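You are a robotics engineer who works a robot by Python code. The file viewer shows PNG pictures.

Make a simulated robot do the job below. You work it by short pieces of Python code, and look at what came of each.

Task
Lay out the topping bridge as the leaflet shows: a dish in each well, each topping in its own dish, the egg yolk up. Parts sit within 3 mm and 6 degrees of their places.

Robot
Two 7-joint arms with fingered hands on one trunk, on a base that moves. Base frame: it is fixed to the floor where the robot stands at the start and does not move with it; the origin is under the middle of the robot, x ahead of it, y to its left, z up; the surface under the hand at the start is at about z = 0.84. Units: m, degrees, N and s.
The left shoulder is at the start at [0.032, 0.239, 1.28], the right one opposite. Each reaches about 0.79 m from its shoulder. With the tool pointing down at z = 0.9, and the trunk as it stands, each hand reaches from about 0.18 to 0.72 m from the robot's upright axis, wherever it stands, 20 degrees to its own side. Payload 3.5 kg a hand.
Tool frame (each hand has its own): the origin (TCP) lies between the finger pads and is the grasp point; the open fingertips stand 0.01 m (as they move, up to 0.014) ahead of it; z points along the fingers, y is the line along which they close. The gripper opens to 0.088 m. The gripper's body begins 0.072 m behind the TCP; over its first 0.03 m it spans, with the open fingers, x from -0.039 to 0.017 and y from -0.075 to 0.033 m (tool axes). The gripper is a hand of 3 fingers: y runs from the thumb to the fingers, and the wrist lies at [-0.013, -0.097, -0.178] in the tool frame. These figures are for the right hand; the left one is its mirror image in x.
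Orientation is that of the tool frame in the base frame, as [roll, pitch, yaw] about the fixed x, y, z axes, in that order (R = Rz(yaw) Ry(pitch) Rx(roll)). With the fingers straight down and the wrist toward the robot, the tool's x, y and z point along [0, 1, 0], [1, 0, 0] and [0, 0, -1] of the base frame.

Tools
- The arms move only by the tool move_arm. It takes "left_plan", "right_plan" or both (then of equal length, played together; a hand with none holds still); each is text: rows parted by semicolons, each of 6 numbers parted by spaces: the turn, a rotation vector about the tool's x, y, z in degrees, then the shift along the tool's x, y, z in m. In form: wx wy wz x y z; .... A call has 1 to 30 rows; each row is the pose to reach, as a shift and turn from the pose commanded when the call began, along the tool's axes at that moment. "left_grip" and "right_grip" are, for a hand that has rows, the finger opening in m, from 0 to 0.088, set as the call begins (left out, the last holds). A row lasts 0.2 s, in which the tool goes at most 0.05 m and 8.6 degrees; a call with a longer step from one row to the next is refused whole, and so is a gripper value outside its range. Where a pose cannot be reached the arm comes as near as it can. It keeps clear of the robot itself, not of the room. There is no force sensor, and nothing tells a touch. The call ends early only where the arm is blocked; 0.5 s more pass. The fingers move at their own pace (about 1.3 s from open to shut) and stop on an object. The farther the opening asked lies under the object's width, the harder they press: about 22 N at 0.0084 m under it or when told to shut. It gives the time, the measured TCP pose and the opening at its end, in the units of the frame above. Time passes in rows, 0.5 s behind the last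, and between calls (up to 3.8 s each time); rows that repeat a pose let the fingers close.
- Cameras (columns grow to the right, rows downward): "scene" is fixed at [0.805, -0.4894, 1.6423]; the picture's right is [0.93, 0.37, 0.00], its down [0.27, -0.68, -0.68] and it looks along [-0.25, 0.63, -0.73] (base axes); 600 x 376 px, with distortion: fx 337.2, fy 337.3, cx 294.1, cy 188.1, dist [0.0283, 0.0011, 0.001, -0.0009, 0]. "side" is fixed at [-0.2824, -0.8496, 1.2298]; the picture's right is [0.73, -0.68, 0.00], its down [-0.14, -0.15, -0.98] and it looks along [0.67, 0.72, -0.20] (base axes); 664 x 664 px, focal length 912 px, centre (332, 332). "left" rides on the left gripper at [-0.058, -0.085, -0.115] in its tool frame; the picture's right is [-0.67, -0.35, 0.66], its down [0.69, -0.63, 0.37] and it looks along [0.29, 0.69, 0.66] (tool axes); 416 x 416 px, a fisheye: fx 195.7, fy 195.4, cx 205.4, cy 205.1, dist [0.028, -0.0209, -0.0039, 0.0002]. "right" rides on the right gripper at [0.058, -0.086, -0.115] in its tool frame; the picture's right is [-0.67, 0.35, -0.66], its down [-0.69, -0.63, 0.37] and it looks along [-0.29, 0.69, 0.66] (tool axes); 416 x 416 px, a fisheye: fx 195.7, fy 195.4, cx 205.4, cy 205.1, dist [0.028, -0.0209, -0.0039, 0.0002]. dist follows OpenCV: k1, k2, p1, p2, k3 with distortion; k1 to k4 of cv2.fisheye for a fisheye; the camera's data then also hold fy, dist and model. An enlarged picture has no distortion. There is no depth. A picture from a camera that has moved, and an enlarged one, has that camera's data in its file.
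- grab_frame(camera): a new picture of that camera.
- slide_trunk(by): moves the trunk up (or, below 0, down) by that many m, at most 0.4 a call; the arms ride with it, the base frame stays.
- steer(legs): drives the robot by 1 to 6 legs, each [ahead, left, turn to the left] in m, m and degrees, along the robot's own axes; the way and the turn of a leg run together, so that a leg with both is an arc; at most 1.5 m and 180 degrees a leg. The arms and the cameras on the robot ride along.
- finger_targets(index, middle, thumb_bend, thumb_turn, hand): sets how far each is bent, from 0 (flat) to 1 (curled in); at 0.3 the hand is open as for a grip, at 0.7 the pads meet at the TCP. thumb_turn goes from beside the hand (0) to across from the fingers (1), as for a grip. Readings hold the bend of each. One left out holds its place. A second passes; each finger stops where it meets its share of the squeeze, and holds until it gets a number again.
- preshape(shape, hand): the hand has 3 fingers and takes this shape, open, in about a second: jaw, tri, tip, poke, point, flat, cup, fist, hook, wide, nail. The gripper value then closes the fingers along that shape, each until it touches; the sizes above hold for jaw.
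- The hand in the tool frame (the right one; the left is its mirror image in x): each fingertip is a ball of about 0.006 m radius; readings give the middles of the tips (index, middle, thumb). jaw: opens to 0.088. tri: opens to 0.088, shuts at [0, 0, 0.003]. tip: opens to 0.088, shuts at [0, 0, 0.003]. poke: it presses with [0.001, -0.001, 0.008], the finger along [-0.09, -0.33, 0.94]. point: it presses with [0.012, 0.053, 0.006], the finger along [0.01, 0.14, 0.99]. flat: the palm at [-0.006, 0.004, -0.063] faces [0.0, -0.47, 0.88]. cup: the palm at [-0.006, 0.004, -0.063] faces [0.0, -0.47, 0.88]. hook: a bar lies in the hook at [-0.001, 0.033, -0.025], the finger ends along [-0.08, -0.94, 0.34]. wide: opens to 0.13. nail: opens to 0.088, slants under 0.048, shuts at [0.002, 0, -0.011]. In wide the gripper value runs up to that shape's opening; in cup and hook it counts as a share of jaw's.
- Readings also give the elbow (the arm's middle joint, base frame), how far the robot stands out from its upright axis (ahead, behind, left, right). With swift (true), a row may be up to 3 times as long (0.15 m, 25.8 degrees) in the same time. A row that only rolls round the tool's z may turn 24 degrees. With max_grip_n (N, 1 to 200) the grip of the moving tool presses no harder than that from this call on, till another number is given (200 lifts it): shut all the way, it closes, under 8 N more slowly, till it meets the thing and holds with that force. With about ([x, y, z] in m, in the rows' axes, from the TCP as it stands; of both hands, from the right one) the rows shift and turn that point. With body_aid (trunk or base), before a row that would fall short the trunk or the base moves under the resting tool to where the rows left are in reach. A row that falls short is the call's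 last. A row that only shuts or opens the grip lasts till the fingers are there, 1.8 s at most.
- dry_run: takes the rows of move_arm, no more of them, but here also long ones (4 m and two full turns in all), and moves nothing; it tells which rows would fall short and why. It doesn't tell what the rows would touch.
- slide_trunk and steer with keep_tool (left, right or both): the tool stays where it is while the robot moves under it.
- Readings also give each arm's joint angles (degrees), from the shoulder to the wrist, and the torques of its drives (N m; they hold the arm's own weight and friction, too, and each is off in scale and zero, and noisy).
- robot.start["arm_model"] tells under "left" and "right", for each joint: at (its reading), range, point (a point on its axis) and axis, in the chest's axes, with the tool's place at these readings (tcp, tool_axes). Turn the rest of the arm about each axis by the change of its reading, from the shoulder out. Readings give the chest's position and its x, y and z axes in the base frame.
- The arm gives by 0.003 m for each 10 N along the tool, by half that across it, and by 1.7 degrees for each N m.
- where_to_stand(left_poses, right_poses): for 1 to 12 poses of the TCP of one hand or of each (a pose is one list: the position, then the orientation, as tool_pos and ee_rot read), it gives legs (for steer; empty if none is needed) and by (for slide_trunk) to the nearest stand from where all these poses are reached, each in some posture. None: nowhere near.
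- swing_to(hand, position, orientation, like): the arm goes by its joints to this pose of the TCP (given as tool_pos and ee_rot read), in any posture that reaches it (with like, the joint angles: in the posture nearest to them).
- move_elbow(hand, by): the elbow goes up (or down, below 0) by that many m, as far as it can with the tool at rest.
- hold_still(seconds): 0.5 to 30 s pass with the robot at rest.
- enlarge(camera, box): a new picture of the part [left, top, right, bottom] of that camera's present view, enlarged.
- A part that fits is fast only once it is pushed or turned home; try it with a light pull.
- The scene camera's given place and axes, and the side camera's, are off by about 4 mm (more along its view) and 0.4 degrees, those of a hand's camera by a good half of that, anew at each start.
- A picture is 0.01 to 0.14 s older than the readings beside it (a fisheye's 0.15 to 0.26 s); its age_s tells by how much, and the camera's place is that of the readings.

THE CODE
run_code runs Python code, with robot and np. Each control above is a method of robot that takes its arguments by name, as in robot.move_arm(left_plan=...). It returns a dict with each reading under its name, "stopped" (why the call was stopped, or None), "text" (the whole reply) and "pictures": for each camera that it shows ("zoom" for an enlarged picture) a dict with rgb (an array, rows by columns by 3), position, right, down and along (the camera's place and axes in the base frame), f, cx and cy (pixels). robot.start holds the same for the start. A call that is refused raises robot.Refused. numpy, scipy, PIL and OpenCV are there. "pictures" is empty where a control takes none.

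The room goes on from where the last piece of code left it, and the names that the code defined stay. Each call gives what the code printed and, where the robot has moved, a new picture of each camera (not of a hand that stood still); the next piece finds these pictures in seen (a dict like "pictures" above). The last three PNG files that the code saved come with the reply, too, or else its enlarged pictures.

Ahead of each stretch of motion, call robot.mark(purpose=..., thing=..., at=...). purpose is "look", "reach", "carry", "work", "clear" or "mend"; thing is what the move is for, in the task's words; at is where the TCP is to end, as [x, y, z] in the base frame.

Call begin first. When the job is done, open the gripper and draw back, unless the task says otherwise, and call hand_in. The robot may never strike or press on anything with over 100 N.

Request:
begin()

```text
The code runs in /workdir/runs/start0.
time_s: 0.0
left_tool_pos: [0.4819, 0.2035, 1.1234]
left_ee_rot: [-179.9, 0.0, 89.9]
left_width: 0.0878
left_shape: jaw
left_bend: [0.3, 0.3, 0.3, 0.97]
left_fingertips: [[-0.0047, 0.0485, 0.0016], [0.0091, 0.0499, 0.0034], [-0.0002, -0.0506, 0.0014]]
left_joint angles: [39.9, 3.5, 6.7, 118.1, 73.0, -163.0, 77.4]
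left_joint torques: [9.73, 1.36, 0.13, 2.97, 0.19, 0.16, -0.11]
left_elbow: [0.2353, 0.2374, 1.0589]
right_tool_pos: [0.5271, -0.1927, 1.0949]
right_ee_rot: [-180.0, 0.0, 90.0]
right_width: 0.0872
right_shape: jaw
right_bend: [0.3, 0.3, 0.3, 0.97]
right_fingertips: [[0.0051, 0.0493, 0.0022], [-0.0082, 0.05, 0.0034], [-0.0008, -0.0503, 0.001]]
right_joint angles: [42.9, 29.0, -15.4, 107.0, 70.5, -127.0, 77.9]
right_joint torques: [12.33, 4.07, 3.76, 2.42, -0.25, 0.09, 0.07]
right_elbow: [0.2507, -0.3506, 1.1003]
trunk travel left (down, up): [-0.351, 0.103]
robot x, y, heading: [-0.0027, -0.0001, 0.1]
stands out: [0.591, 0.23, 0.301, 0.421]
chest position: [-0.0182, 0.0001, 1.2763]
chest axes: [[0.9995, 0.0, -0.0325], [0.0, 1.0, 0.0003], [0.0325, -0.0003, 0.9995]]
at 0 s; pictures: scene, right, left, side
```

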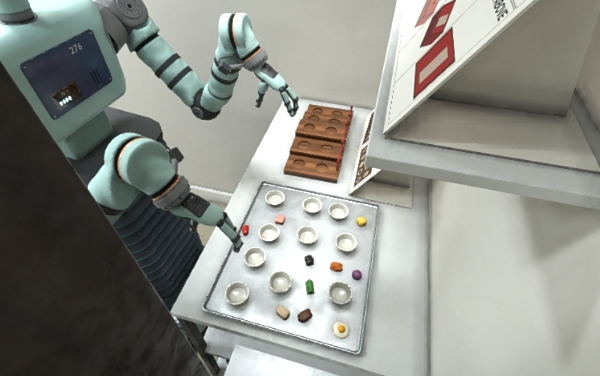

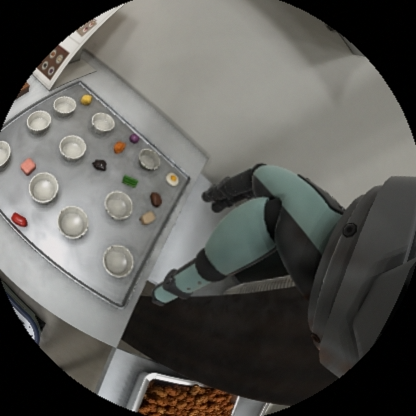

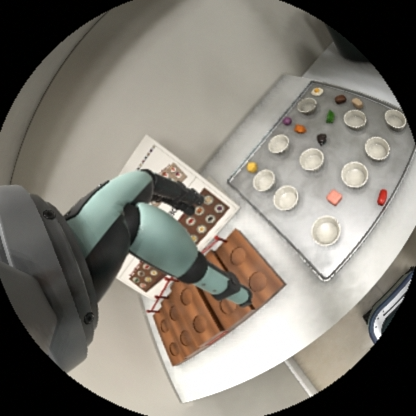

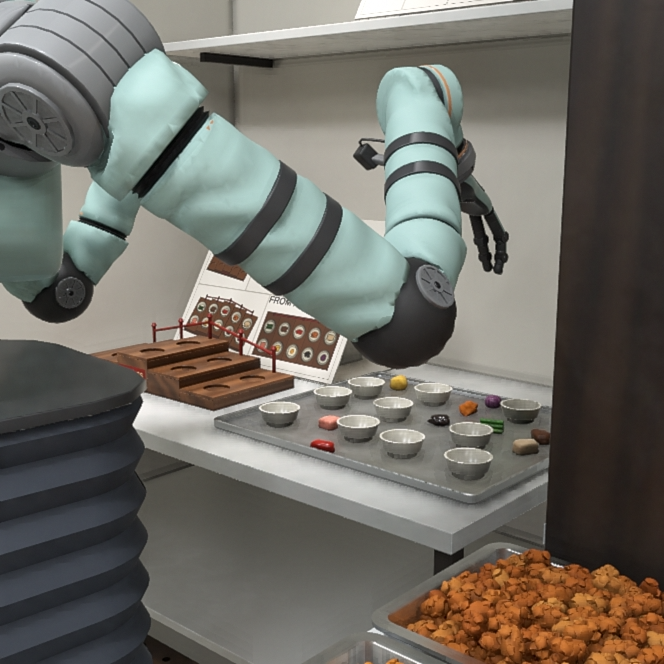

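```python
from PIL import Image
print(robot.start.keys())
for k,v in robot.start['pictures'].items():
    print(k,{a:(b if a!='rgb' else b.shape) for a,b in v.items()})
print(robot.start['arm_model'])
def sv(p,name,scale=1):
    im=Image.fromarray(p['rgb'])
    if scale!=1: im=im.resize((int(im.width*scale),int(im.height*scale)),Image.LANCZOS)
    im.save(name)
r=robot.enlarge(camera='side',box=[170,230,370,400]); print(r['text']); z1=r['pictures']['zoom']; sv(z1,'a.png')
r=robot.enlarge(camera='scene',box=[200,170,400,370]); z2=r['pictures']['zoom']; sv(z2,'b.png')
r=robot.enlarge(camera='scene',box=[270,90,390,210]); z3=r['pictures']['zoom']; sv(z3,'c.png')
print({a:(b if a!='rgb' else b.shape) for a,b in z3.items()})
```

```text
dict_keys(['stopped', 'text', 'time_s', 'left_tool_pos', 'left_ee_rot', 'left_width', 'left_shape', 'left_bend', 'left_fingertips', 'left_joint angles', 'left_joint torques', 'left_elbow', 'right_tool_pos', 'right_ee_rot', 'right_width', 'right_shape', 'right_bend', 'right_fingertips', 'right_joint angles', 'right_joint torques', 'right_elbow', 'trunk travel left (down, up)', 'robot x, y, heading', 'stands out', 'chest position', 'chest axes', 'pictures', 'arm_model'])
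scene {'position': array([ 0.805 , -0.4894,  1.6423]), 'right': array([0.9306, 0.366 , 0.    ]), 'down': array([ 0.269 , -0.684 , -0.6781]), 'along': array([-0.2482,  0.631 , -0.735 ]), 'f': 337.2, 'cx': 294.1, 'cy': 188.1, 'fy': 337.3, 'dist': array([ 0.0283,  0.0011,  0.001 , -0.0009,  0.    ]), 'model': 'radial', 'age_s': 0.091, 'rgb': (376, 600, 3)}
right {'position': array([ 0.4423, -0.1344,  1.207 ]), 'right': array([ 0.348 , -0.6708,  0.6549]), 'down': array([-0.6311, -0.6842, -0.3655]), 'along': array([ 0.6933, -0.2861, -0.6615]), 'f': 195.7, 'cx': 205.4, 'cy': 205.1, 'fy': 195.4, 'dist': array([ 0.028 , -0.0209, -0.0039,  0.0002]), 'model': 'fisheye', 'age_s': 0.221, 'rgb': (416, 416, 3)}
left {'position': array([0.3974, 0.1435, 1.2377]), 'right': array([-0.3475, -0.6699, -0.6562]), 'down': array([-0.63  ,  0.685 , -0.3658]), 'along': array([ 0.6945,  0.2863, -0.6601]), 'f': 195.7, 'cx': 205.4, 'cy': 205.1, 'fy': 195.4, 'dist': array([ 0.028 , -0.0209, -0.0039,  0.0002]), 'model': 'fisheye', 'age_s': 0.191, 'rgb': (416, 416, 3)}
side {'position': array([-0.2824, -0.8496,  1.2298]), 'right': array([ 0.7342, -0.679 ,  0.    ]), 'down': array([-0.1368, -0.1479, -0.9795]), 'along': array([ 0.6651,  0.7191, -0.2014]), 'f': 912.2, 'cx': 332.0, 'cy': 332.0, 'age_s': 0.053, 'rgb': (664, 664, 3)}
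{'left': {'at': [39.89, 3.52, 6.71, 118.06, 73.01, -163.02, 77.42], 'range': [[-66.0, 170.0], [-23.0, 147.0], [-147.0, 147.0], [2.0, 144.0], [-164.0, 164.0], [-164.0, 164.0], [-172.0, 172.0]], 'point': [[0.0368, 0.1734, 0.0011], [0.0495, 0.2394, 0.0055], [0.106, 0.2389, -0.065], [0.2602, 0.2356, -0.2115], [0.3227, 0.2287, -0.139], [0.399, 0.2167, 0.0394], [0.4335, 0.2167, -0.0034]], 'axis': [[0.0007, -0.9554, -0.2952], [0.7658, -0.1893, 0.6146], [-0.6251, 0.0057, 0.7805], [-0.0608, -0.9973, -0.0414], [-0.3927, 0.062, -0.9176], [-0.9717, -0.1886, -0.142], [-0.6284, 0.0003, 0.7779]], 'slides': [False, False, False, False, False, False, False], 'tcp': [0.5018, 0.2039, -0.1351], 'tool_axes': [[0.0, 1.0, -0.0004], [0.9994, 0.0, 0.0338], [0.0338, -0.0004, -0.9994]]}, 'right': {'at': [42.88, 28.97, -15.44, 107.03, 70.55, -126.98, 77.93], 'range': [[-66.0, 170.0], [-23.0, 147.0], [-147.0, 147.0], [2.0, 144.0], [-164.0, 164.0], [-164.0, 164.0], [-172.0, 172.0]], 'point': [[0.0368, -0.1726, 0.0012], [0.0503, -0.2385, 0.0063], [0.1106, -0.2753, -0.05], [0.2728, -0.3487, -0.1665], [0.3445, -0.3076, -0.1178], [0.4444, -0.2043, 0.0131], [0.479, -0.2043, -0.0297]], 'axis': [[-0.0007, -0.9553, 0.2958], [-0.7311, -0.2013, -0.6519], [0.6677, -0.4073, -0.6231], [0.0596, -0.8051, 0.5901], [0.5139, 0.5315, 0.6733], [0.973, -0.1812, 0.1432], [0.6285, -0.0003, -0.7778]], 'slides': [False, False, False, False, False, False, False], 'tcp': [0.5473, -0.1917, -0.1613], 'tool_axes': [[0.0001, 1.0, -0.0003], [0.9994, -0.0001, 0.0339], [0.0339, -0.0003, -0.9994]]}}
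3.32 times; it has an f, cx and cy of its own
{'position': array([ 0.805 , -0.4894,  1.6423]), 'right': array([0.9306, 0.366 , 0.    ]), 'down': array([ 0.269 , -0.684 , -0.6781]), 'along': array([-0.2482,  0.631 , -0.735 ]), 'f': 1060.1, 'cx': 187.2, 'cy': 307.6, 'age_s': 0.091, 'rgb': (377, 600, 3)}
at 0 s; pictures: a.png, b.png, c.png
```

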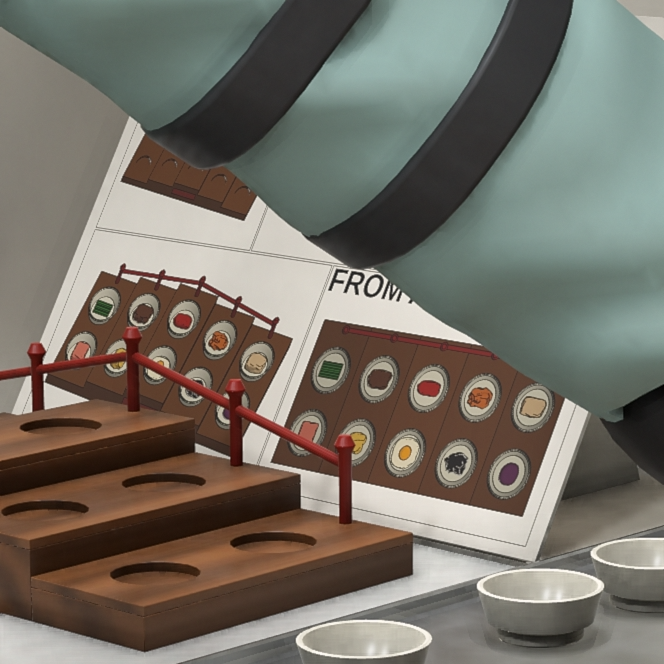

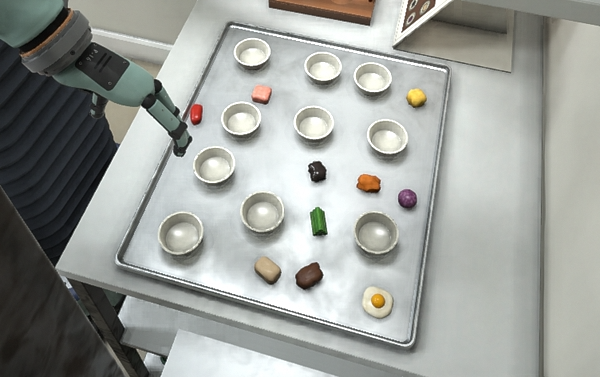

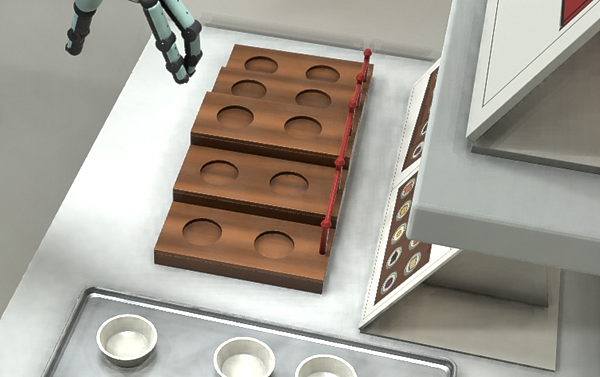

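```python
r=robot.enlarge(camera='side',box=[245,295,345,395]); z=r['pictures']['zoom']; sv(z,'a.png'); zl=z
r=robot.enlarge(camera='left',box=[100,120,260,320]); z=r['pictures']['zoom']; sv(z,'b.png')
r=robot.enlarge(camera='scene',box=[370,0,600,150]); z=r['pictures']['zoom']; sv(z,'c.png')
```

```text
at 0 s; pictures: a.png, b.png, c.png
```

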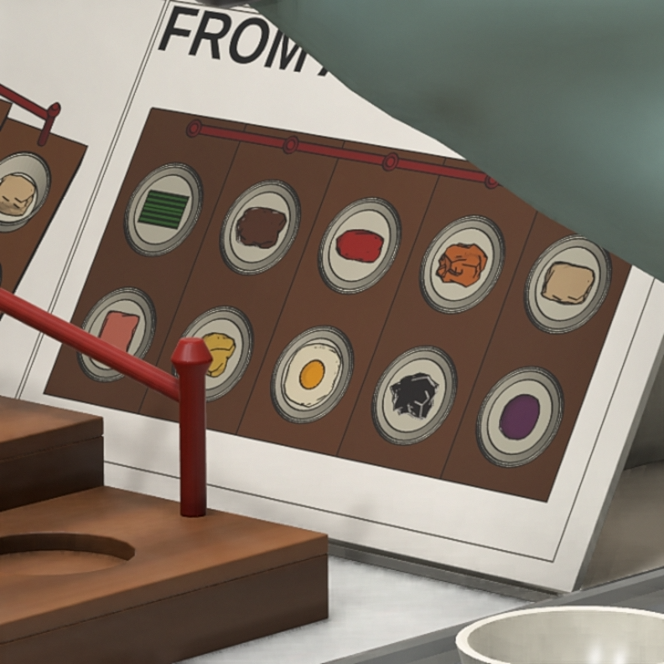

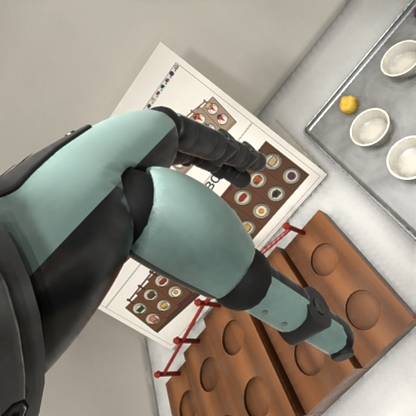

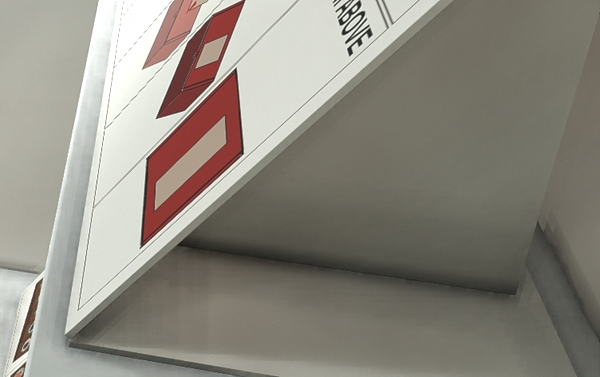

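```python
import cv2, pickle
from scipy.spatial.transform import Rotation as Rot
from scipy.optimize import least_squares
def Rc(p): 
    M=np.array([p['right'],p['down'],p['along']],float)
    U,_,V=np.linalg.svd(M); return U@V
def Kof(p): return np.array([[p['f'],0,p['cx']],[0,p.get('fy',p['f']),p['cy']],[0,0,1.]])
def proj(p,X):
    X=np.atleast_2d(np.array(X,float)); c=(X-np.array(p['position']))@Rc(p).T
    m=p.get('model')
    fx,fy=p['f'],p.get('fy',p['f'])
    if m=='fisheye':
        k=p['dist']; r=np.hypot(c[:,0],c[:,1]); th=np.arctan2(r,c[:,2]); td=th*(1+k[0]*th**2+k[1]*th**4+k[2]*th**6+k[3]*th**8)
        s=td/np.maximum(r,1e-12); return np.c_[fx*c[:,0]*s+p['cx'],fy*c[:,1]*s+p['cy']]
    x=c[:,0]/c[:,2];y=c[:,1]/c[:,2]
    if m=='radial':
        k1,k2,p1,p2,k3=p['dist']; r2=x*x+y*y; g=1+k1*r2+k2*r2**2+k3*r2**3
        x,y=x*g+2*p1*x*y+p2*(r2+2*x*x), y*g+p1*(r2+2*y*y)+2*p2*x*y
    return np.c_[fx*x+p['cx'],fy*y+p['cy']]
def ray(p,uv):
    uv=np.atleast_2d(np.array(uv,float)); m=p.get('model')
    x=(uv[:,0]-p['cx'])/p['f']; y=(uv[:,1]-p['cy'])/p.get('fy',p['f'])
    if m=='fisheye':
        k=p['dist']; td=np.hypot(x,y); th=td.copy()
        for i in range(20): th=td/(1+k[0]*th**2+k[1]*th**4+k[2]*th**6+k[3]*th**8)
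        s=np.sin(th)/np.maximum(td,1e-12); c=np.c_[x*s,y*s,np.cos(th)]
    else:
        if m=='radial':
            q=cv2.undistortPoints(uv.reshape(-1,1,2),Kof(p),np.array(p['dist'])).reshape(-1,2); x,y=q[:,0],q[:,1]
        c=np.c_[x,y,np.ones_like(x)]
    d=c@Rc(p); return d/np.linalg.norm(d,axis=1,keepdims=True)
def onz(p,uv,z):
    d=ray(p,uv); o=np.array(p['position']); t=(z-o[2])/d[:,2]; return o+d*t[:,None]
def tri(obs):
    A=np.zeros((3,3));b=np.zeros(3)
    for p,uv in obs:
        d=ray(p,uv)[0]; M=np.eye(3)-np.outer(d,d); A+=M; b+=M@np.array(p['position'])
    X=np.linalg.solve(A,b)
    res=[np.linalg.norm(np.cross(ray(p,uv)[0],X-p['position'])) for p,uv in obs]
    return X,np.round(np.array(res)*1000,1)
def ortho(p,xr,yr,z,res=0.0005):
    # top view: up = +x, right = -y
    xs=np.arange(xr[1],xr[0],-res); ys=np.arange(yr[1],yr[0],-res)
    Y,X=np.meshgrid(ys,xs); P=np.c_[X.ravel(),Y.ravel(),np.full(X.size,z)]
    uv=proj(p,P).astype(np.float32)
    return cv2.remap(p['rgb'],uv[:,0].reshape(X.shape),uv[:,1].reshape(X.shape),cv2.INTER_CUBIC)
def zoom(c,box): return robot.enlarge(camera=c,box=list(box))['pictures']['zoom']
np.set_printoptions(precision=4,suppress=True,linewidth=150)
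S0=robot.start['pictures']
zs1=zoom('side',[210,350,400,500]); sv(zs1,'a.png')
zs2=zoom('side',[380,350,560,510]); sv(zs2,'b.png')
zs3=zoom('side',[80,290,300,430]); sv(zs3,'c.png')
```

```text
at 0 s; pictures: a.png, b.png, c.png
```

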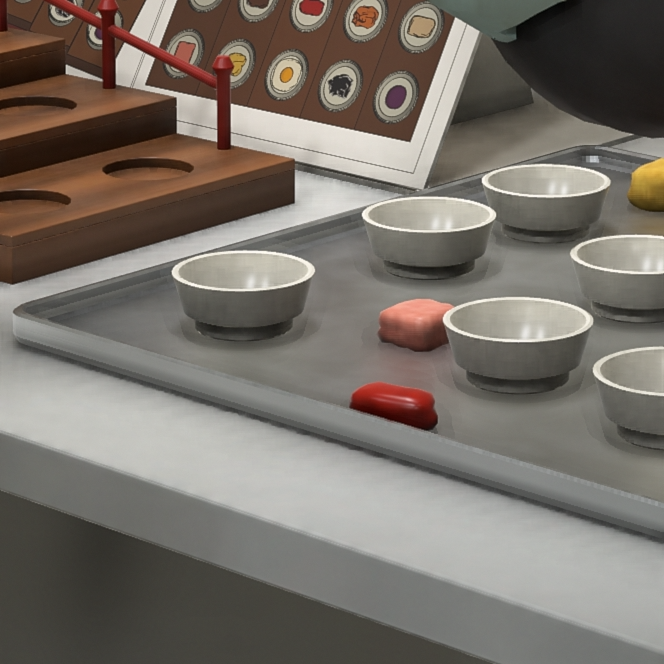

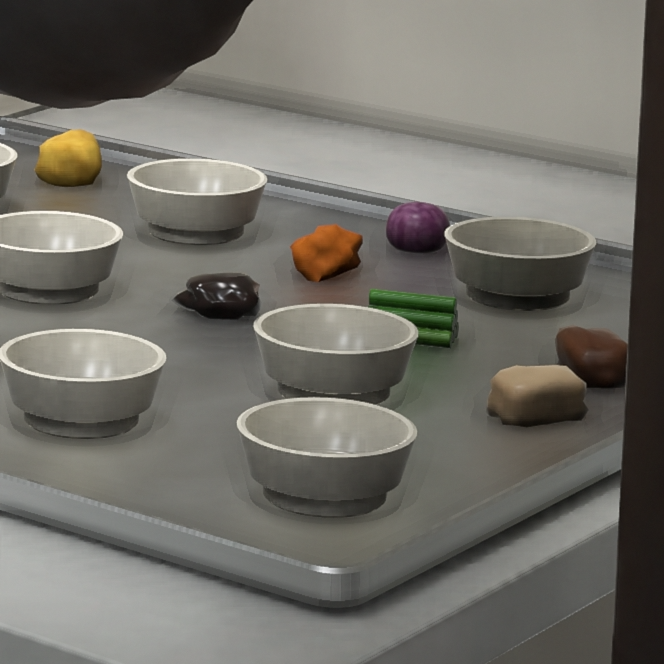

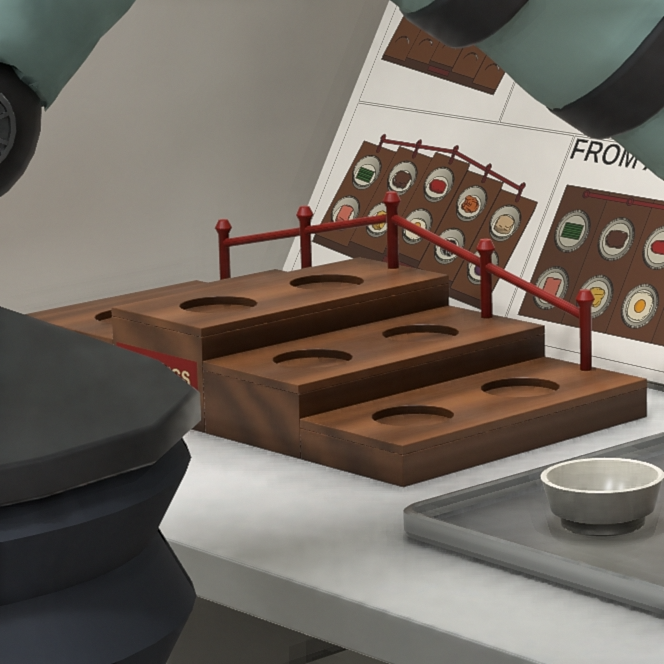

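```python
def mosaic(c,box,Z=6,tile=None):
    # undistorted virtual camera with the camera's axes; filled with enlarged tiles
    base=robot.grab_frame(camera=c)['pictures'][c]
    H,W=base['rgb'].shape[:2]
    tw,th=(W/Z,H/Z)
    x0,y0,x1,y1=box
    out=dict(position=base['position'],right=base['right'],down=base['down'],along=base['along'],f=base['f']*Z,cx=(base['cx']-x0)*Z,cy=(base['cy']-y0)*Z)
    w,h=int((x1-x0)*Z),int((y1-y0)*Z)
    acc=np.zeros((h,w,3),np.float32); wt=np.zeros((h,w),np.float32)
    U,V=np.meshgrid(np.arange(w),np.arange(h)); d=ray(out,np.c_[U.ravel(),V.ravel()]); P=d+np.array(base['position'])
    nx=max(1,int(np.ceil((x1-x0)/(tw*0.88)))); ny=max(1,int(np.ceil((y1-y0)/(th*0.85))))
    for cx in (np.linspace(x0+tw/2-2,x1-tw/2+2,nx) if nx>1 else [(x0+x1)/2]):
        for cy in (np.linspace(y0+th/2-2,y1-th/2+2,ny) if ny>1 else [(y0+y1)/2]):
            b=[int(max(0,cx-tw/2)),int(max(0,cy-th/2)),int(min(W,cx+tw/2)),int(min(H,cy+th/2))]
            z=zoom(c,b); uv=proj(z,P).astype(np.float32); zh,zw=z['rgb'].shape[:2]
            u=uv[:,0].reshape(h,w); v=uv[:,1].reshape(h,w)
            m=np.clip(np.minimum(np.minimum(u-1,zw-2-u),np.minimum(v-1,zh-2-v)),0,20)
            acc+=cv2.remap(z['rgb'],u,v,cv2.INTER_LINEAR).astype(np.float32)*m[...,None]; wt+=m
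    out['rgb']=(acc/np.maximum(wt,1e-6)[...,None]).clip(0,255).astype(np.uint8)
    return out
import time
t=time.time()
Mt=mosaic('scene',[195,175,390,360]); print(time.time()-t)
Mb=mosaic('scene',[275,95,375,190])
Ms=mosaic('side',[90,300,560,510]); print(time.time()-t)
sv(Mt,'a.png'); sv(Mb,'b.png',1.5); sv(Ms,'c.png',0.6)
```

```text
15.534523487091064
55.39823627471924
at 0 s; pictures: a.png, b.png, c.png
```

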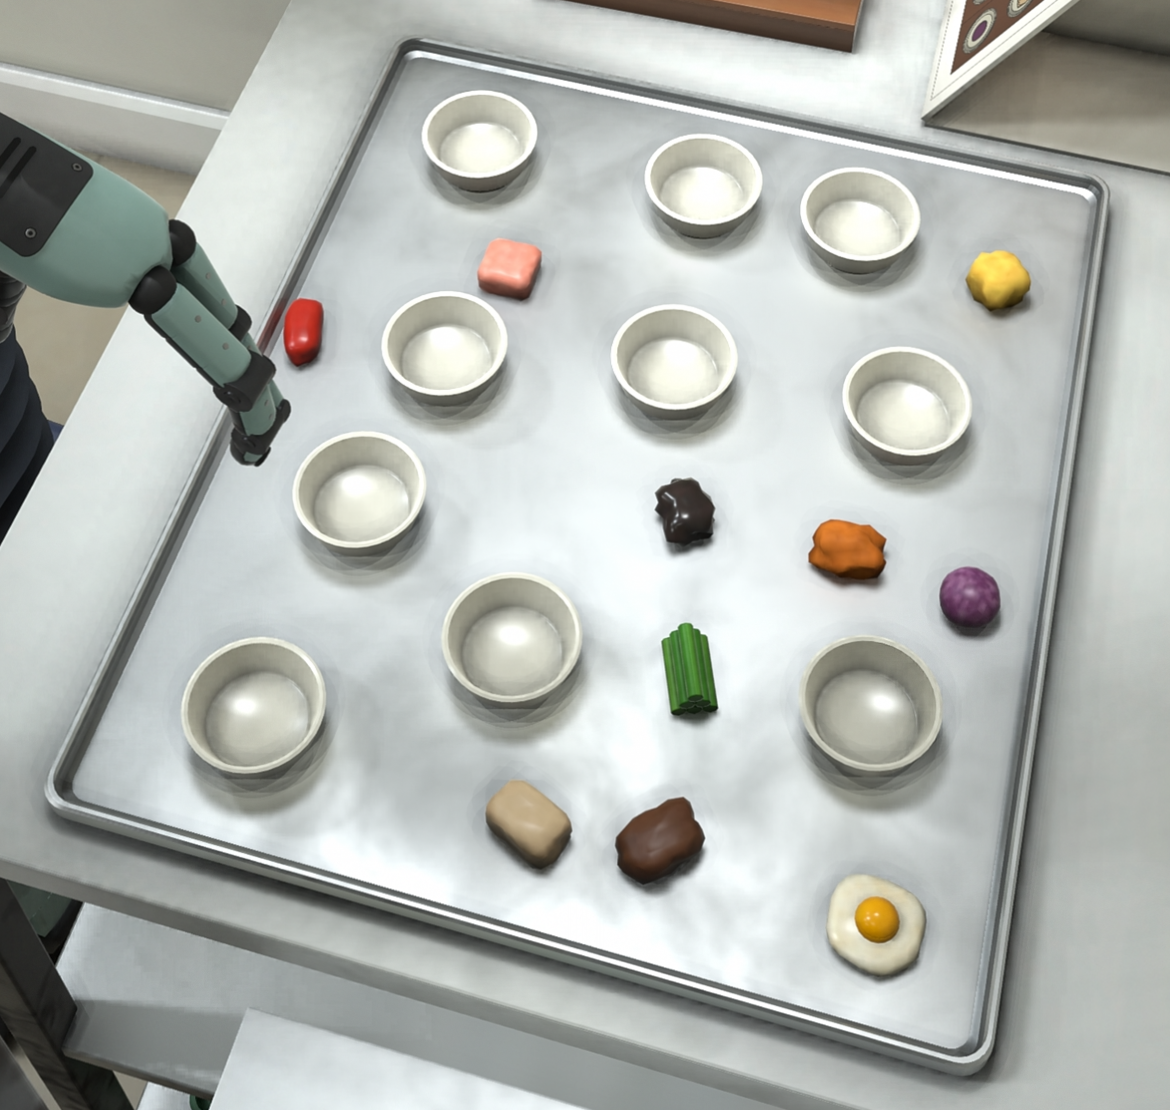

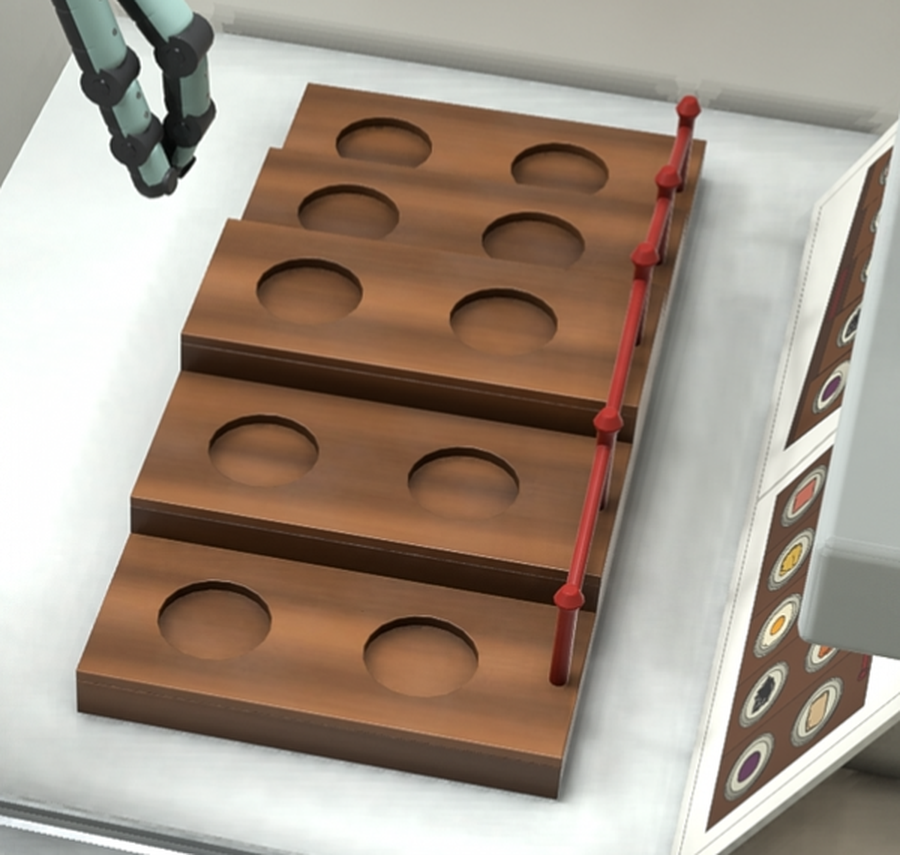

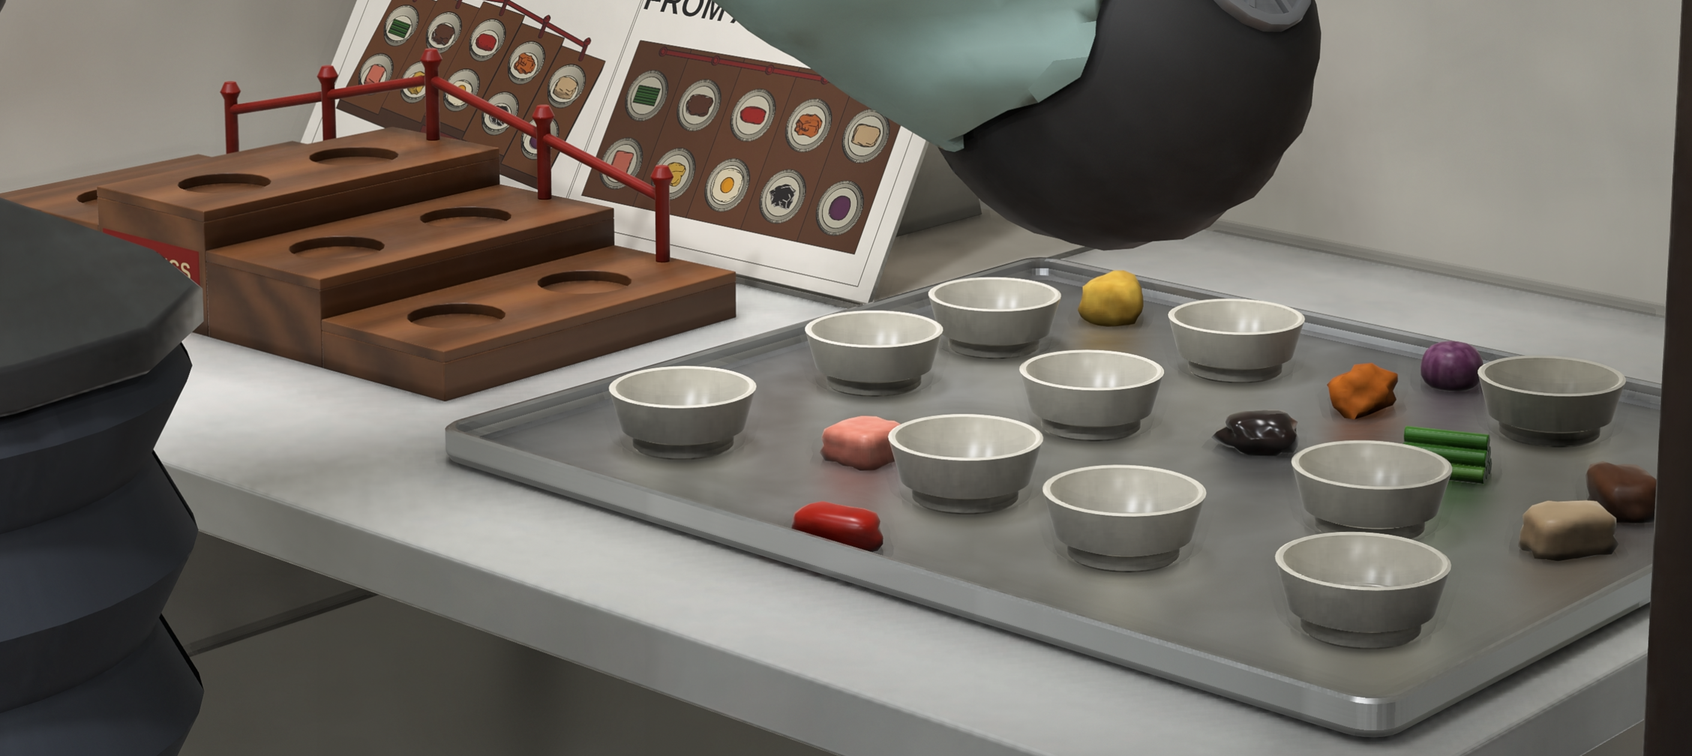

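```python
dt=[(479,135),(703,181),(860,215),(445,344),(674,358),(907,400),(360,490),(512,637),(870,703),(254,705)]
ds=[(682,387),(874,330),(994,295),(965,437),(1091,371),(1236,318),(1124,490),(1372,465),(1551,378),(1362,561)]
D0=[]
for a,b in zip(dt,ds):
    X,r=tri([(Mt,a),(Ms,np.array(b)/0.6)]); D0.append(X); print(X,r)
D0=np.array(D0)
wb=[(215,620),(421,656),(263,451),(463,483),(310,292),(503,321)]
ws=[(456,316),(584,280),(336,246),(465,215),(224,182),(353,154)]
for a,b in zip(wb,ws):
    X,r=tri([(Mb,np.array(a)/1.5),(Ms,np.array(b)/0.6)]); print('well',X,r)
cb=[(78,668),(78,711),(561,759),(559,798),(132,496),(182,335)]
cs=[(444,353),(444,399),(736,272),(736,316),(321,278),(205,210)]
for a,b in zip(cb,cs):
    X,r=tri([(Mb,np.array(a)/1.5),(Ms,np.array(b)/0.6)]); print('corner',X,r)
zR1=zoom('right',[0,80,130,210]); zR2=zoom('right',[70,140,200,290]); zL1=zoom('left',[240,80,410,250]); zL2=zoom('left',[150,225,295,370])
Image.fromarray(np.vstack([np.hstack([zR1['rgb'],zR2['rgb']]),np.hstack([zL1['rgb'],zL2['rgb']])])).resize((1400,1400),Image.LANCZOS).save('a.png')
```

```text
[0.5051 0.1147 0.8673] [3.1 3.1]
[0.6205 0.1285 0.8662] [3.1 3.1]
[0.6993 0.1365 0.8657] [3.2 3.2]
[ 0.5413 -0.0078  0.8665] [2.4 2.4]
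[0.6429 0.0242 0.8656] [2.6 2.6]
[0.7496 0.0411 0.8649] [3.3 3.3]
[ 0.5383 -0.0918  0.8663] [2. 2.]
[ 0.6276 -0.1315  0.8655] [2.1 2.1]
[ 0.7742 -0.1043  0.8636] [2.2 2.2]
[ 0.5416 -0.1969  0.8658] [1.4 1.4]
well [0.5184 0.2857 0.8608] [4.2 4.2]
well [0.5961 0.2953 0.8612] [4. 4.]
well [0.5088 0.3624 0.8798] [4.2 4.2]
well [0.5864 0.3724 0.8798] [4.3 4.3]
well [0.4997 0.44   0.8979] [4.5 4.5]
well [0.577  0.4496 0.8983] [4.7 4.7]
corner [0.481  0.2427 0.8606] [4.7 4.7]
corner [0.4806 0.2419 0.8402] [3.8 3.8]
corner [0.6592 0.2641 0.8599] [4.2 4.2]
corner [0.6601 0.2655 0.8386] [4.2 4.2]
corner [0.4719 0.3189 0.8799] [4.4 4.4]
corner [0.4624 0.3954 0.8983] [4.4 4.4]
at 0 s; pictures: a.png
```

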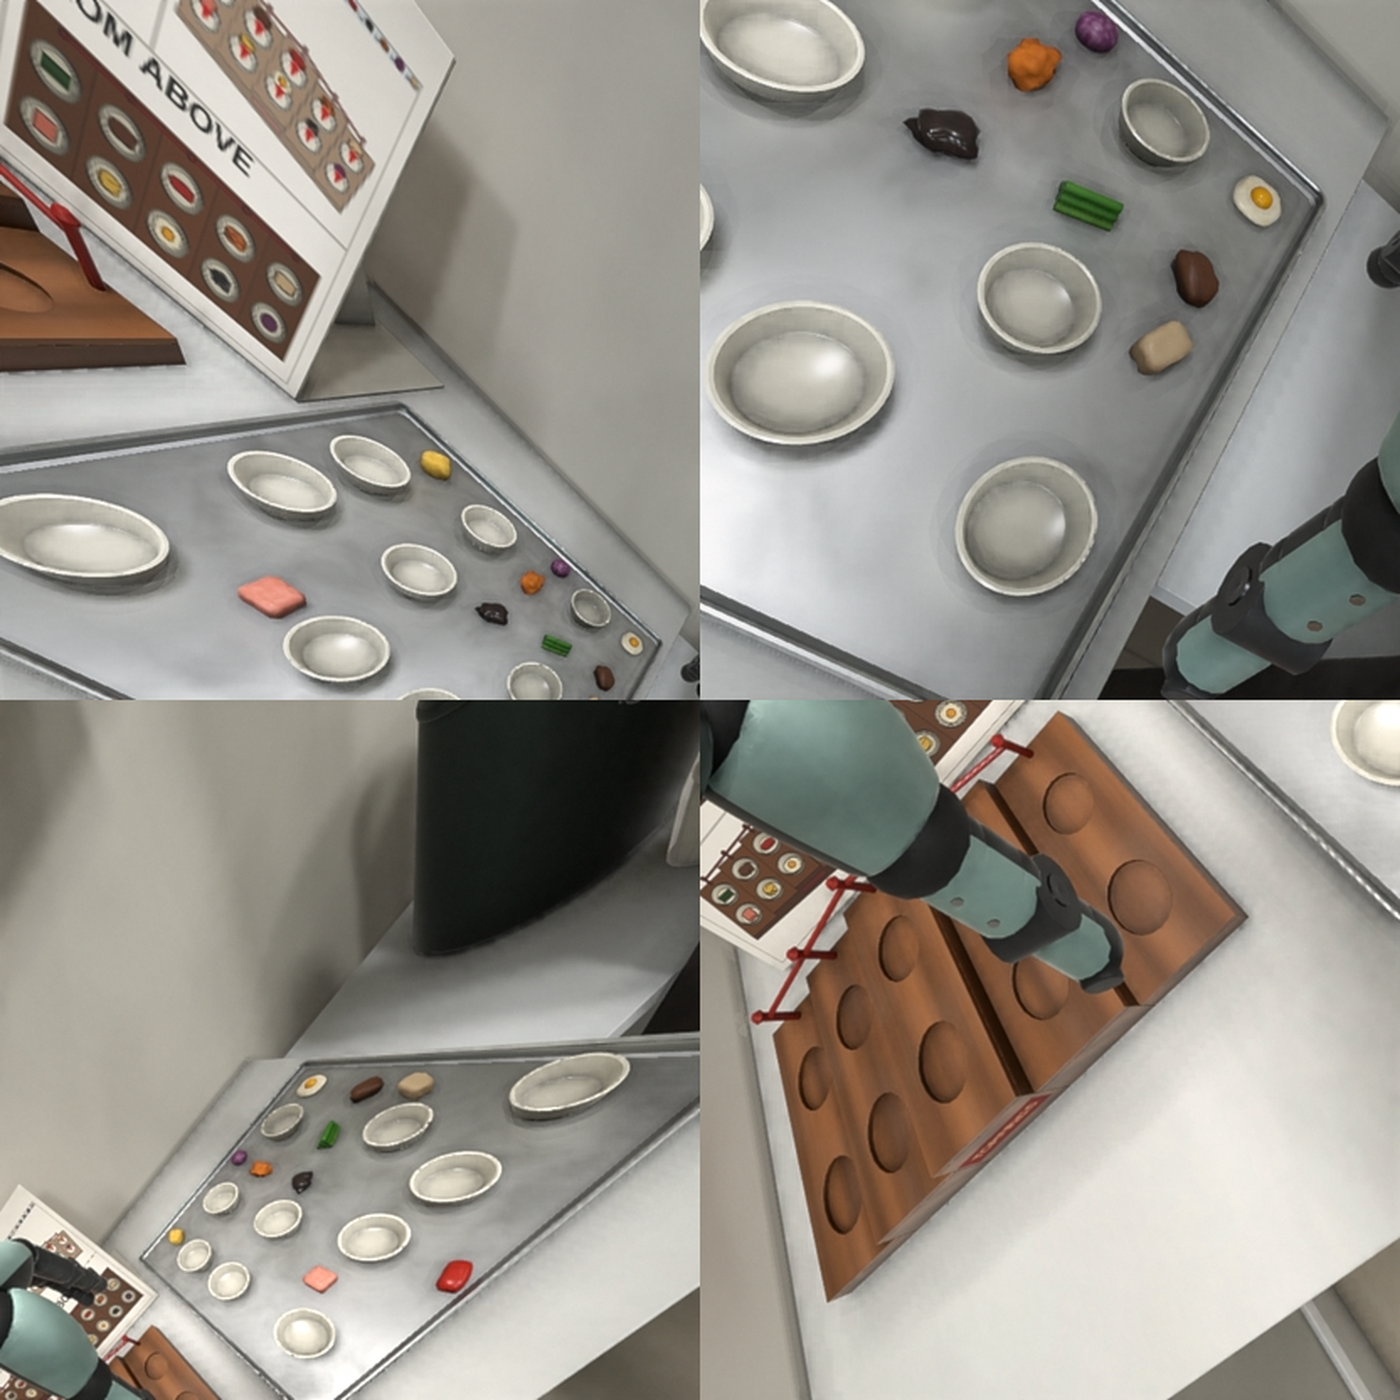

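```python
za=zoom('right',[50,0,135,85]); zb=zoom('right',[25,30,100,105]); zc=zoom('left',[120,125,200,205]); zd=zoom('left',[105,230,185,310])
print({a:(b if a!='rgb' else b.shape) for a,b in za.items()})
Image.fromarray(np.vstack([np.hstack([za['rgb'],zb['rgb']]),np.hstack([zc['rgb'],zd['rgb']])])).resize((1400,1400),Image.LANCZOS).save('a.png')
```

```text
{'position': array([ 0.4423, -0.1344,  1.207 ]), 'right': array([ 0.348 , -0.6708,  0.6549]), 'down': array([-0.6311, -0.6842, -0.3655]), 'along': array([ 0.6933, -0.2861, -0.6615]), 'f': 242.7, 'cx': 520.4, 'cy': 520.4, 'age_s': 0.221, 'rgb': (416, 416, 3)}
at 0 s; pictures: a.png
```

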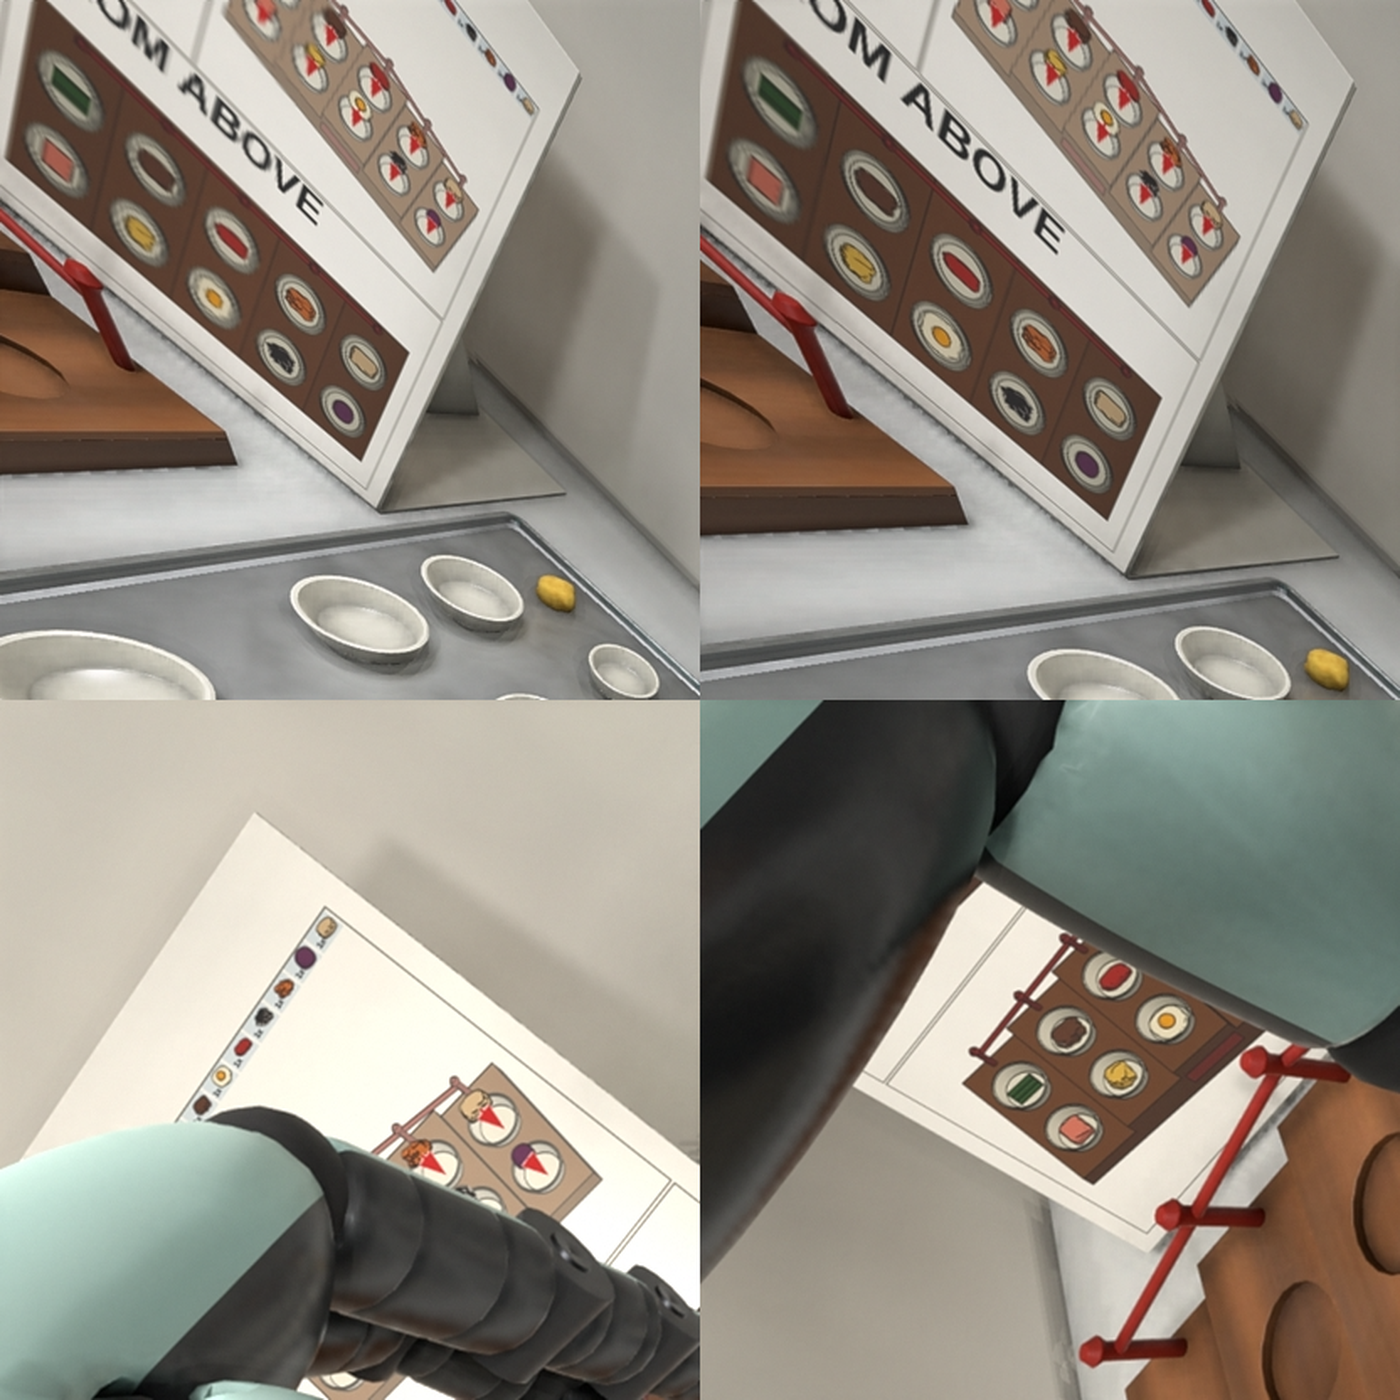

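```python
# leaflet rectification by panel corners / dish centres
src=np.float32([[165,209],[260,227],[360,246],[462,264],[568,283],[313,374],[414,395],[520,416]])
dst=np.float32([[-156,-39],[-78,-39],[0,-39],[78,-39],[156,-39],[0,39],[78,39],[156,39]])
k=3.6
Hh,_=cv2.findHomography(src,dst*k+[210*k,115*k])
L=cv2.warpPerspective(zl['rgb'],Hh,(int(420*k),int(210*k)),flags=cv2.INTER_CUBIC); Image.fromarray(L).save('a.png')
o=ortho(S0['scene'],(-0.3,1.1),(-0.6,0.9),0.84,0.0015)
for x in np.arange(-0.3,1.1,0.1): 
    v=int((1.1-x)/0.0015); o[v:v+1]=(255,255,0) if abs(x)>1e-6 else (255,0,0)
for y in np.arange(-0.6,0.9,0.1):
    u=int((0.9-y)/0.0015); o[:,u:u+1]=(255,255,0) if abs(y)>1e-6 else (255,0,0)
Image.fromarray(o).save('b.png')
a=zoom('scene',[100,150,300,376]); sv(a,'c.png',1.6)
```

```text
at 0 s; pictures: a.png, b.png, c.png
```

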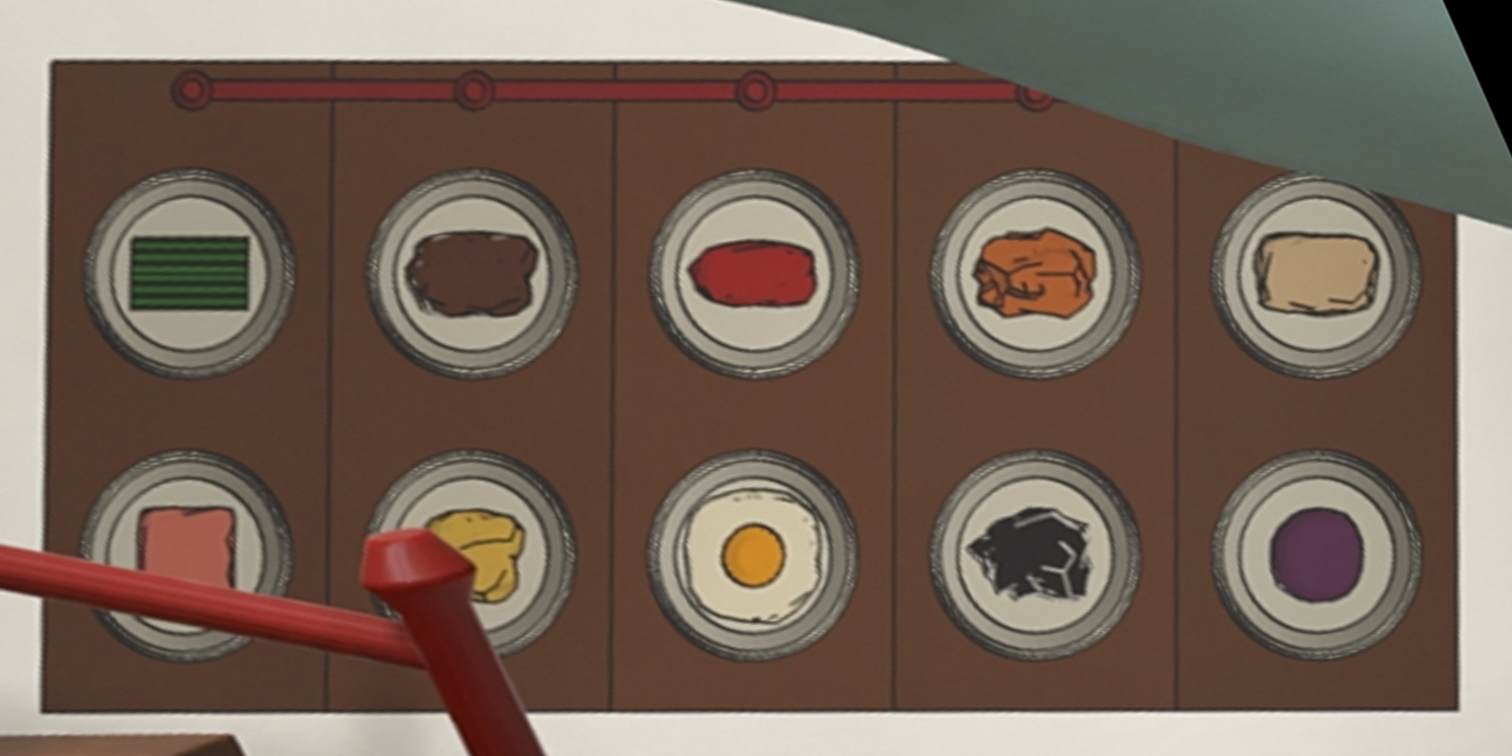

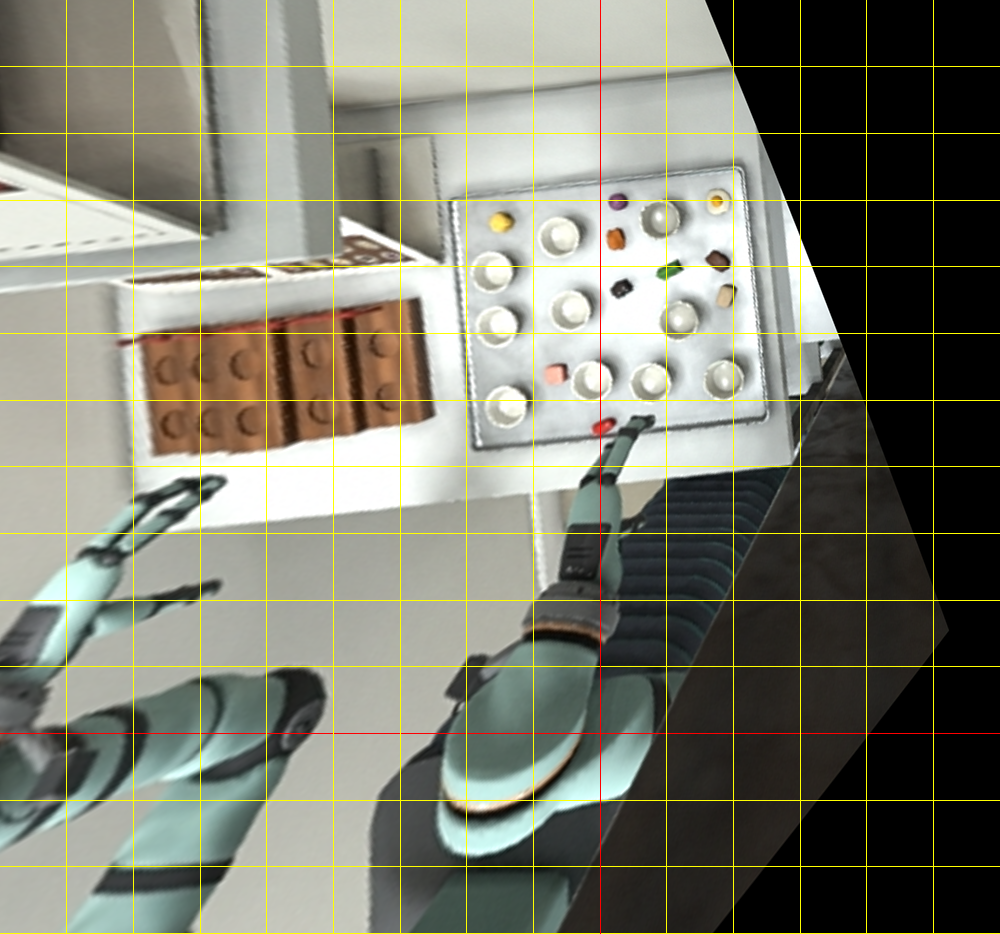

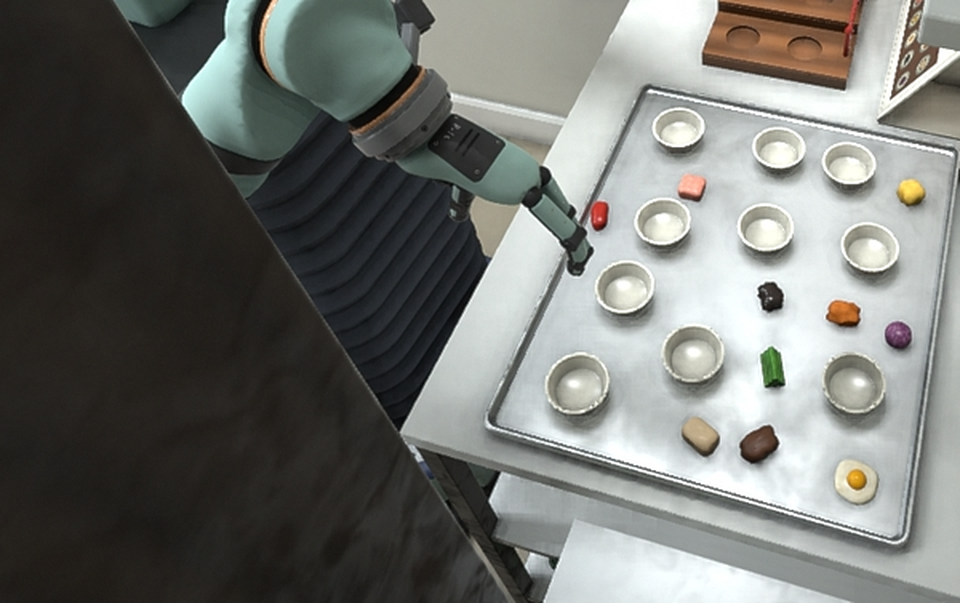

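```python
from scipy.ndimage import map_coordinates, gaussian_filter, gaussian_filter1d
def zoom_at(c,base,X,rad,minhalf=None):
    X=np.array(X,float)
    P=X+rad*np.array([[1,0,0],[-1,0,0],[0,1,0],[0,-1,0],[.7,.7,0],[-.7,.7,0],[.7,-.7,0],[-.7,-.7,0],[0,0,.6],[0,0,-.6]])
    uv=proj(base,P); lo=uv.min(0); hi=uv.max(0); H,W=base['rgb'].shape[:2]
    c0=(lo+hi)/2; h=np.maximum((hi-lo)/2,np.array([W,H])/12/ (1 if minhalf is None else minhalf))
    b=[int(max(0,c0[0]-h[0])),int(max(0,c0[1]-h[1])),int(min(W,c0[0]+h[0]+1)),int(min(H,c0[1]+h[1]+1))]
    return zoom(c,b)
ZR=[zoom_at('right',S0['right'],d,0.045) for d in D0]
ZL=[zoom_at('left',S0['left'],d,0.045) for d in D0]
def grid(ims,n,sz=None):
    ims=[cv2.resize(i,sz) if sz else i for i in ims]
    while len(ims)%n: ims.append(np.zeros_like(ims[0]))
    return np.vstack([np.hstack(ims[i:i+n]) for i in range(0,len(ims),n)])
def patch(p,X,h=0.04,res=0.0003):
    return ortho(p,(X[0]-h,X[0]+h-1e-9),(X[1]-h,X[1]+h-1e-9),X[2],res)
ims=[]
for i,d in enumerate(D0):
    for p in (Mt,Ms,ZR[i],ZL[i]):
        o=patch(p,d,0.045,0.0005); cv2.circle(o,(90,90),58,(255,0,0),1); ims.append(cv2.resize(o,(180,180)))
Image.fromarray(grid(ims,8)).save('a.png')
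```

```text
at 0 s; pictures: a.png
```

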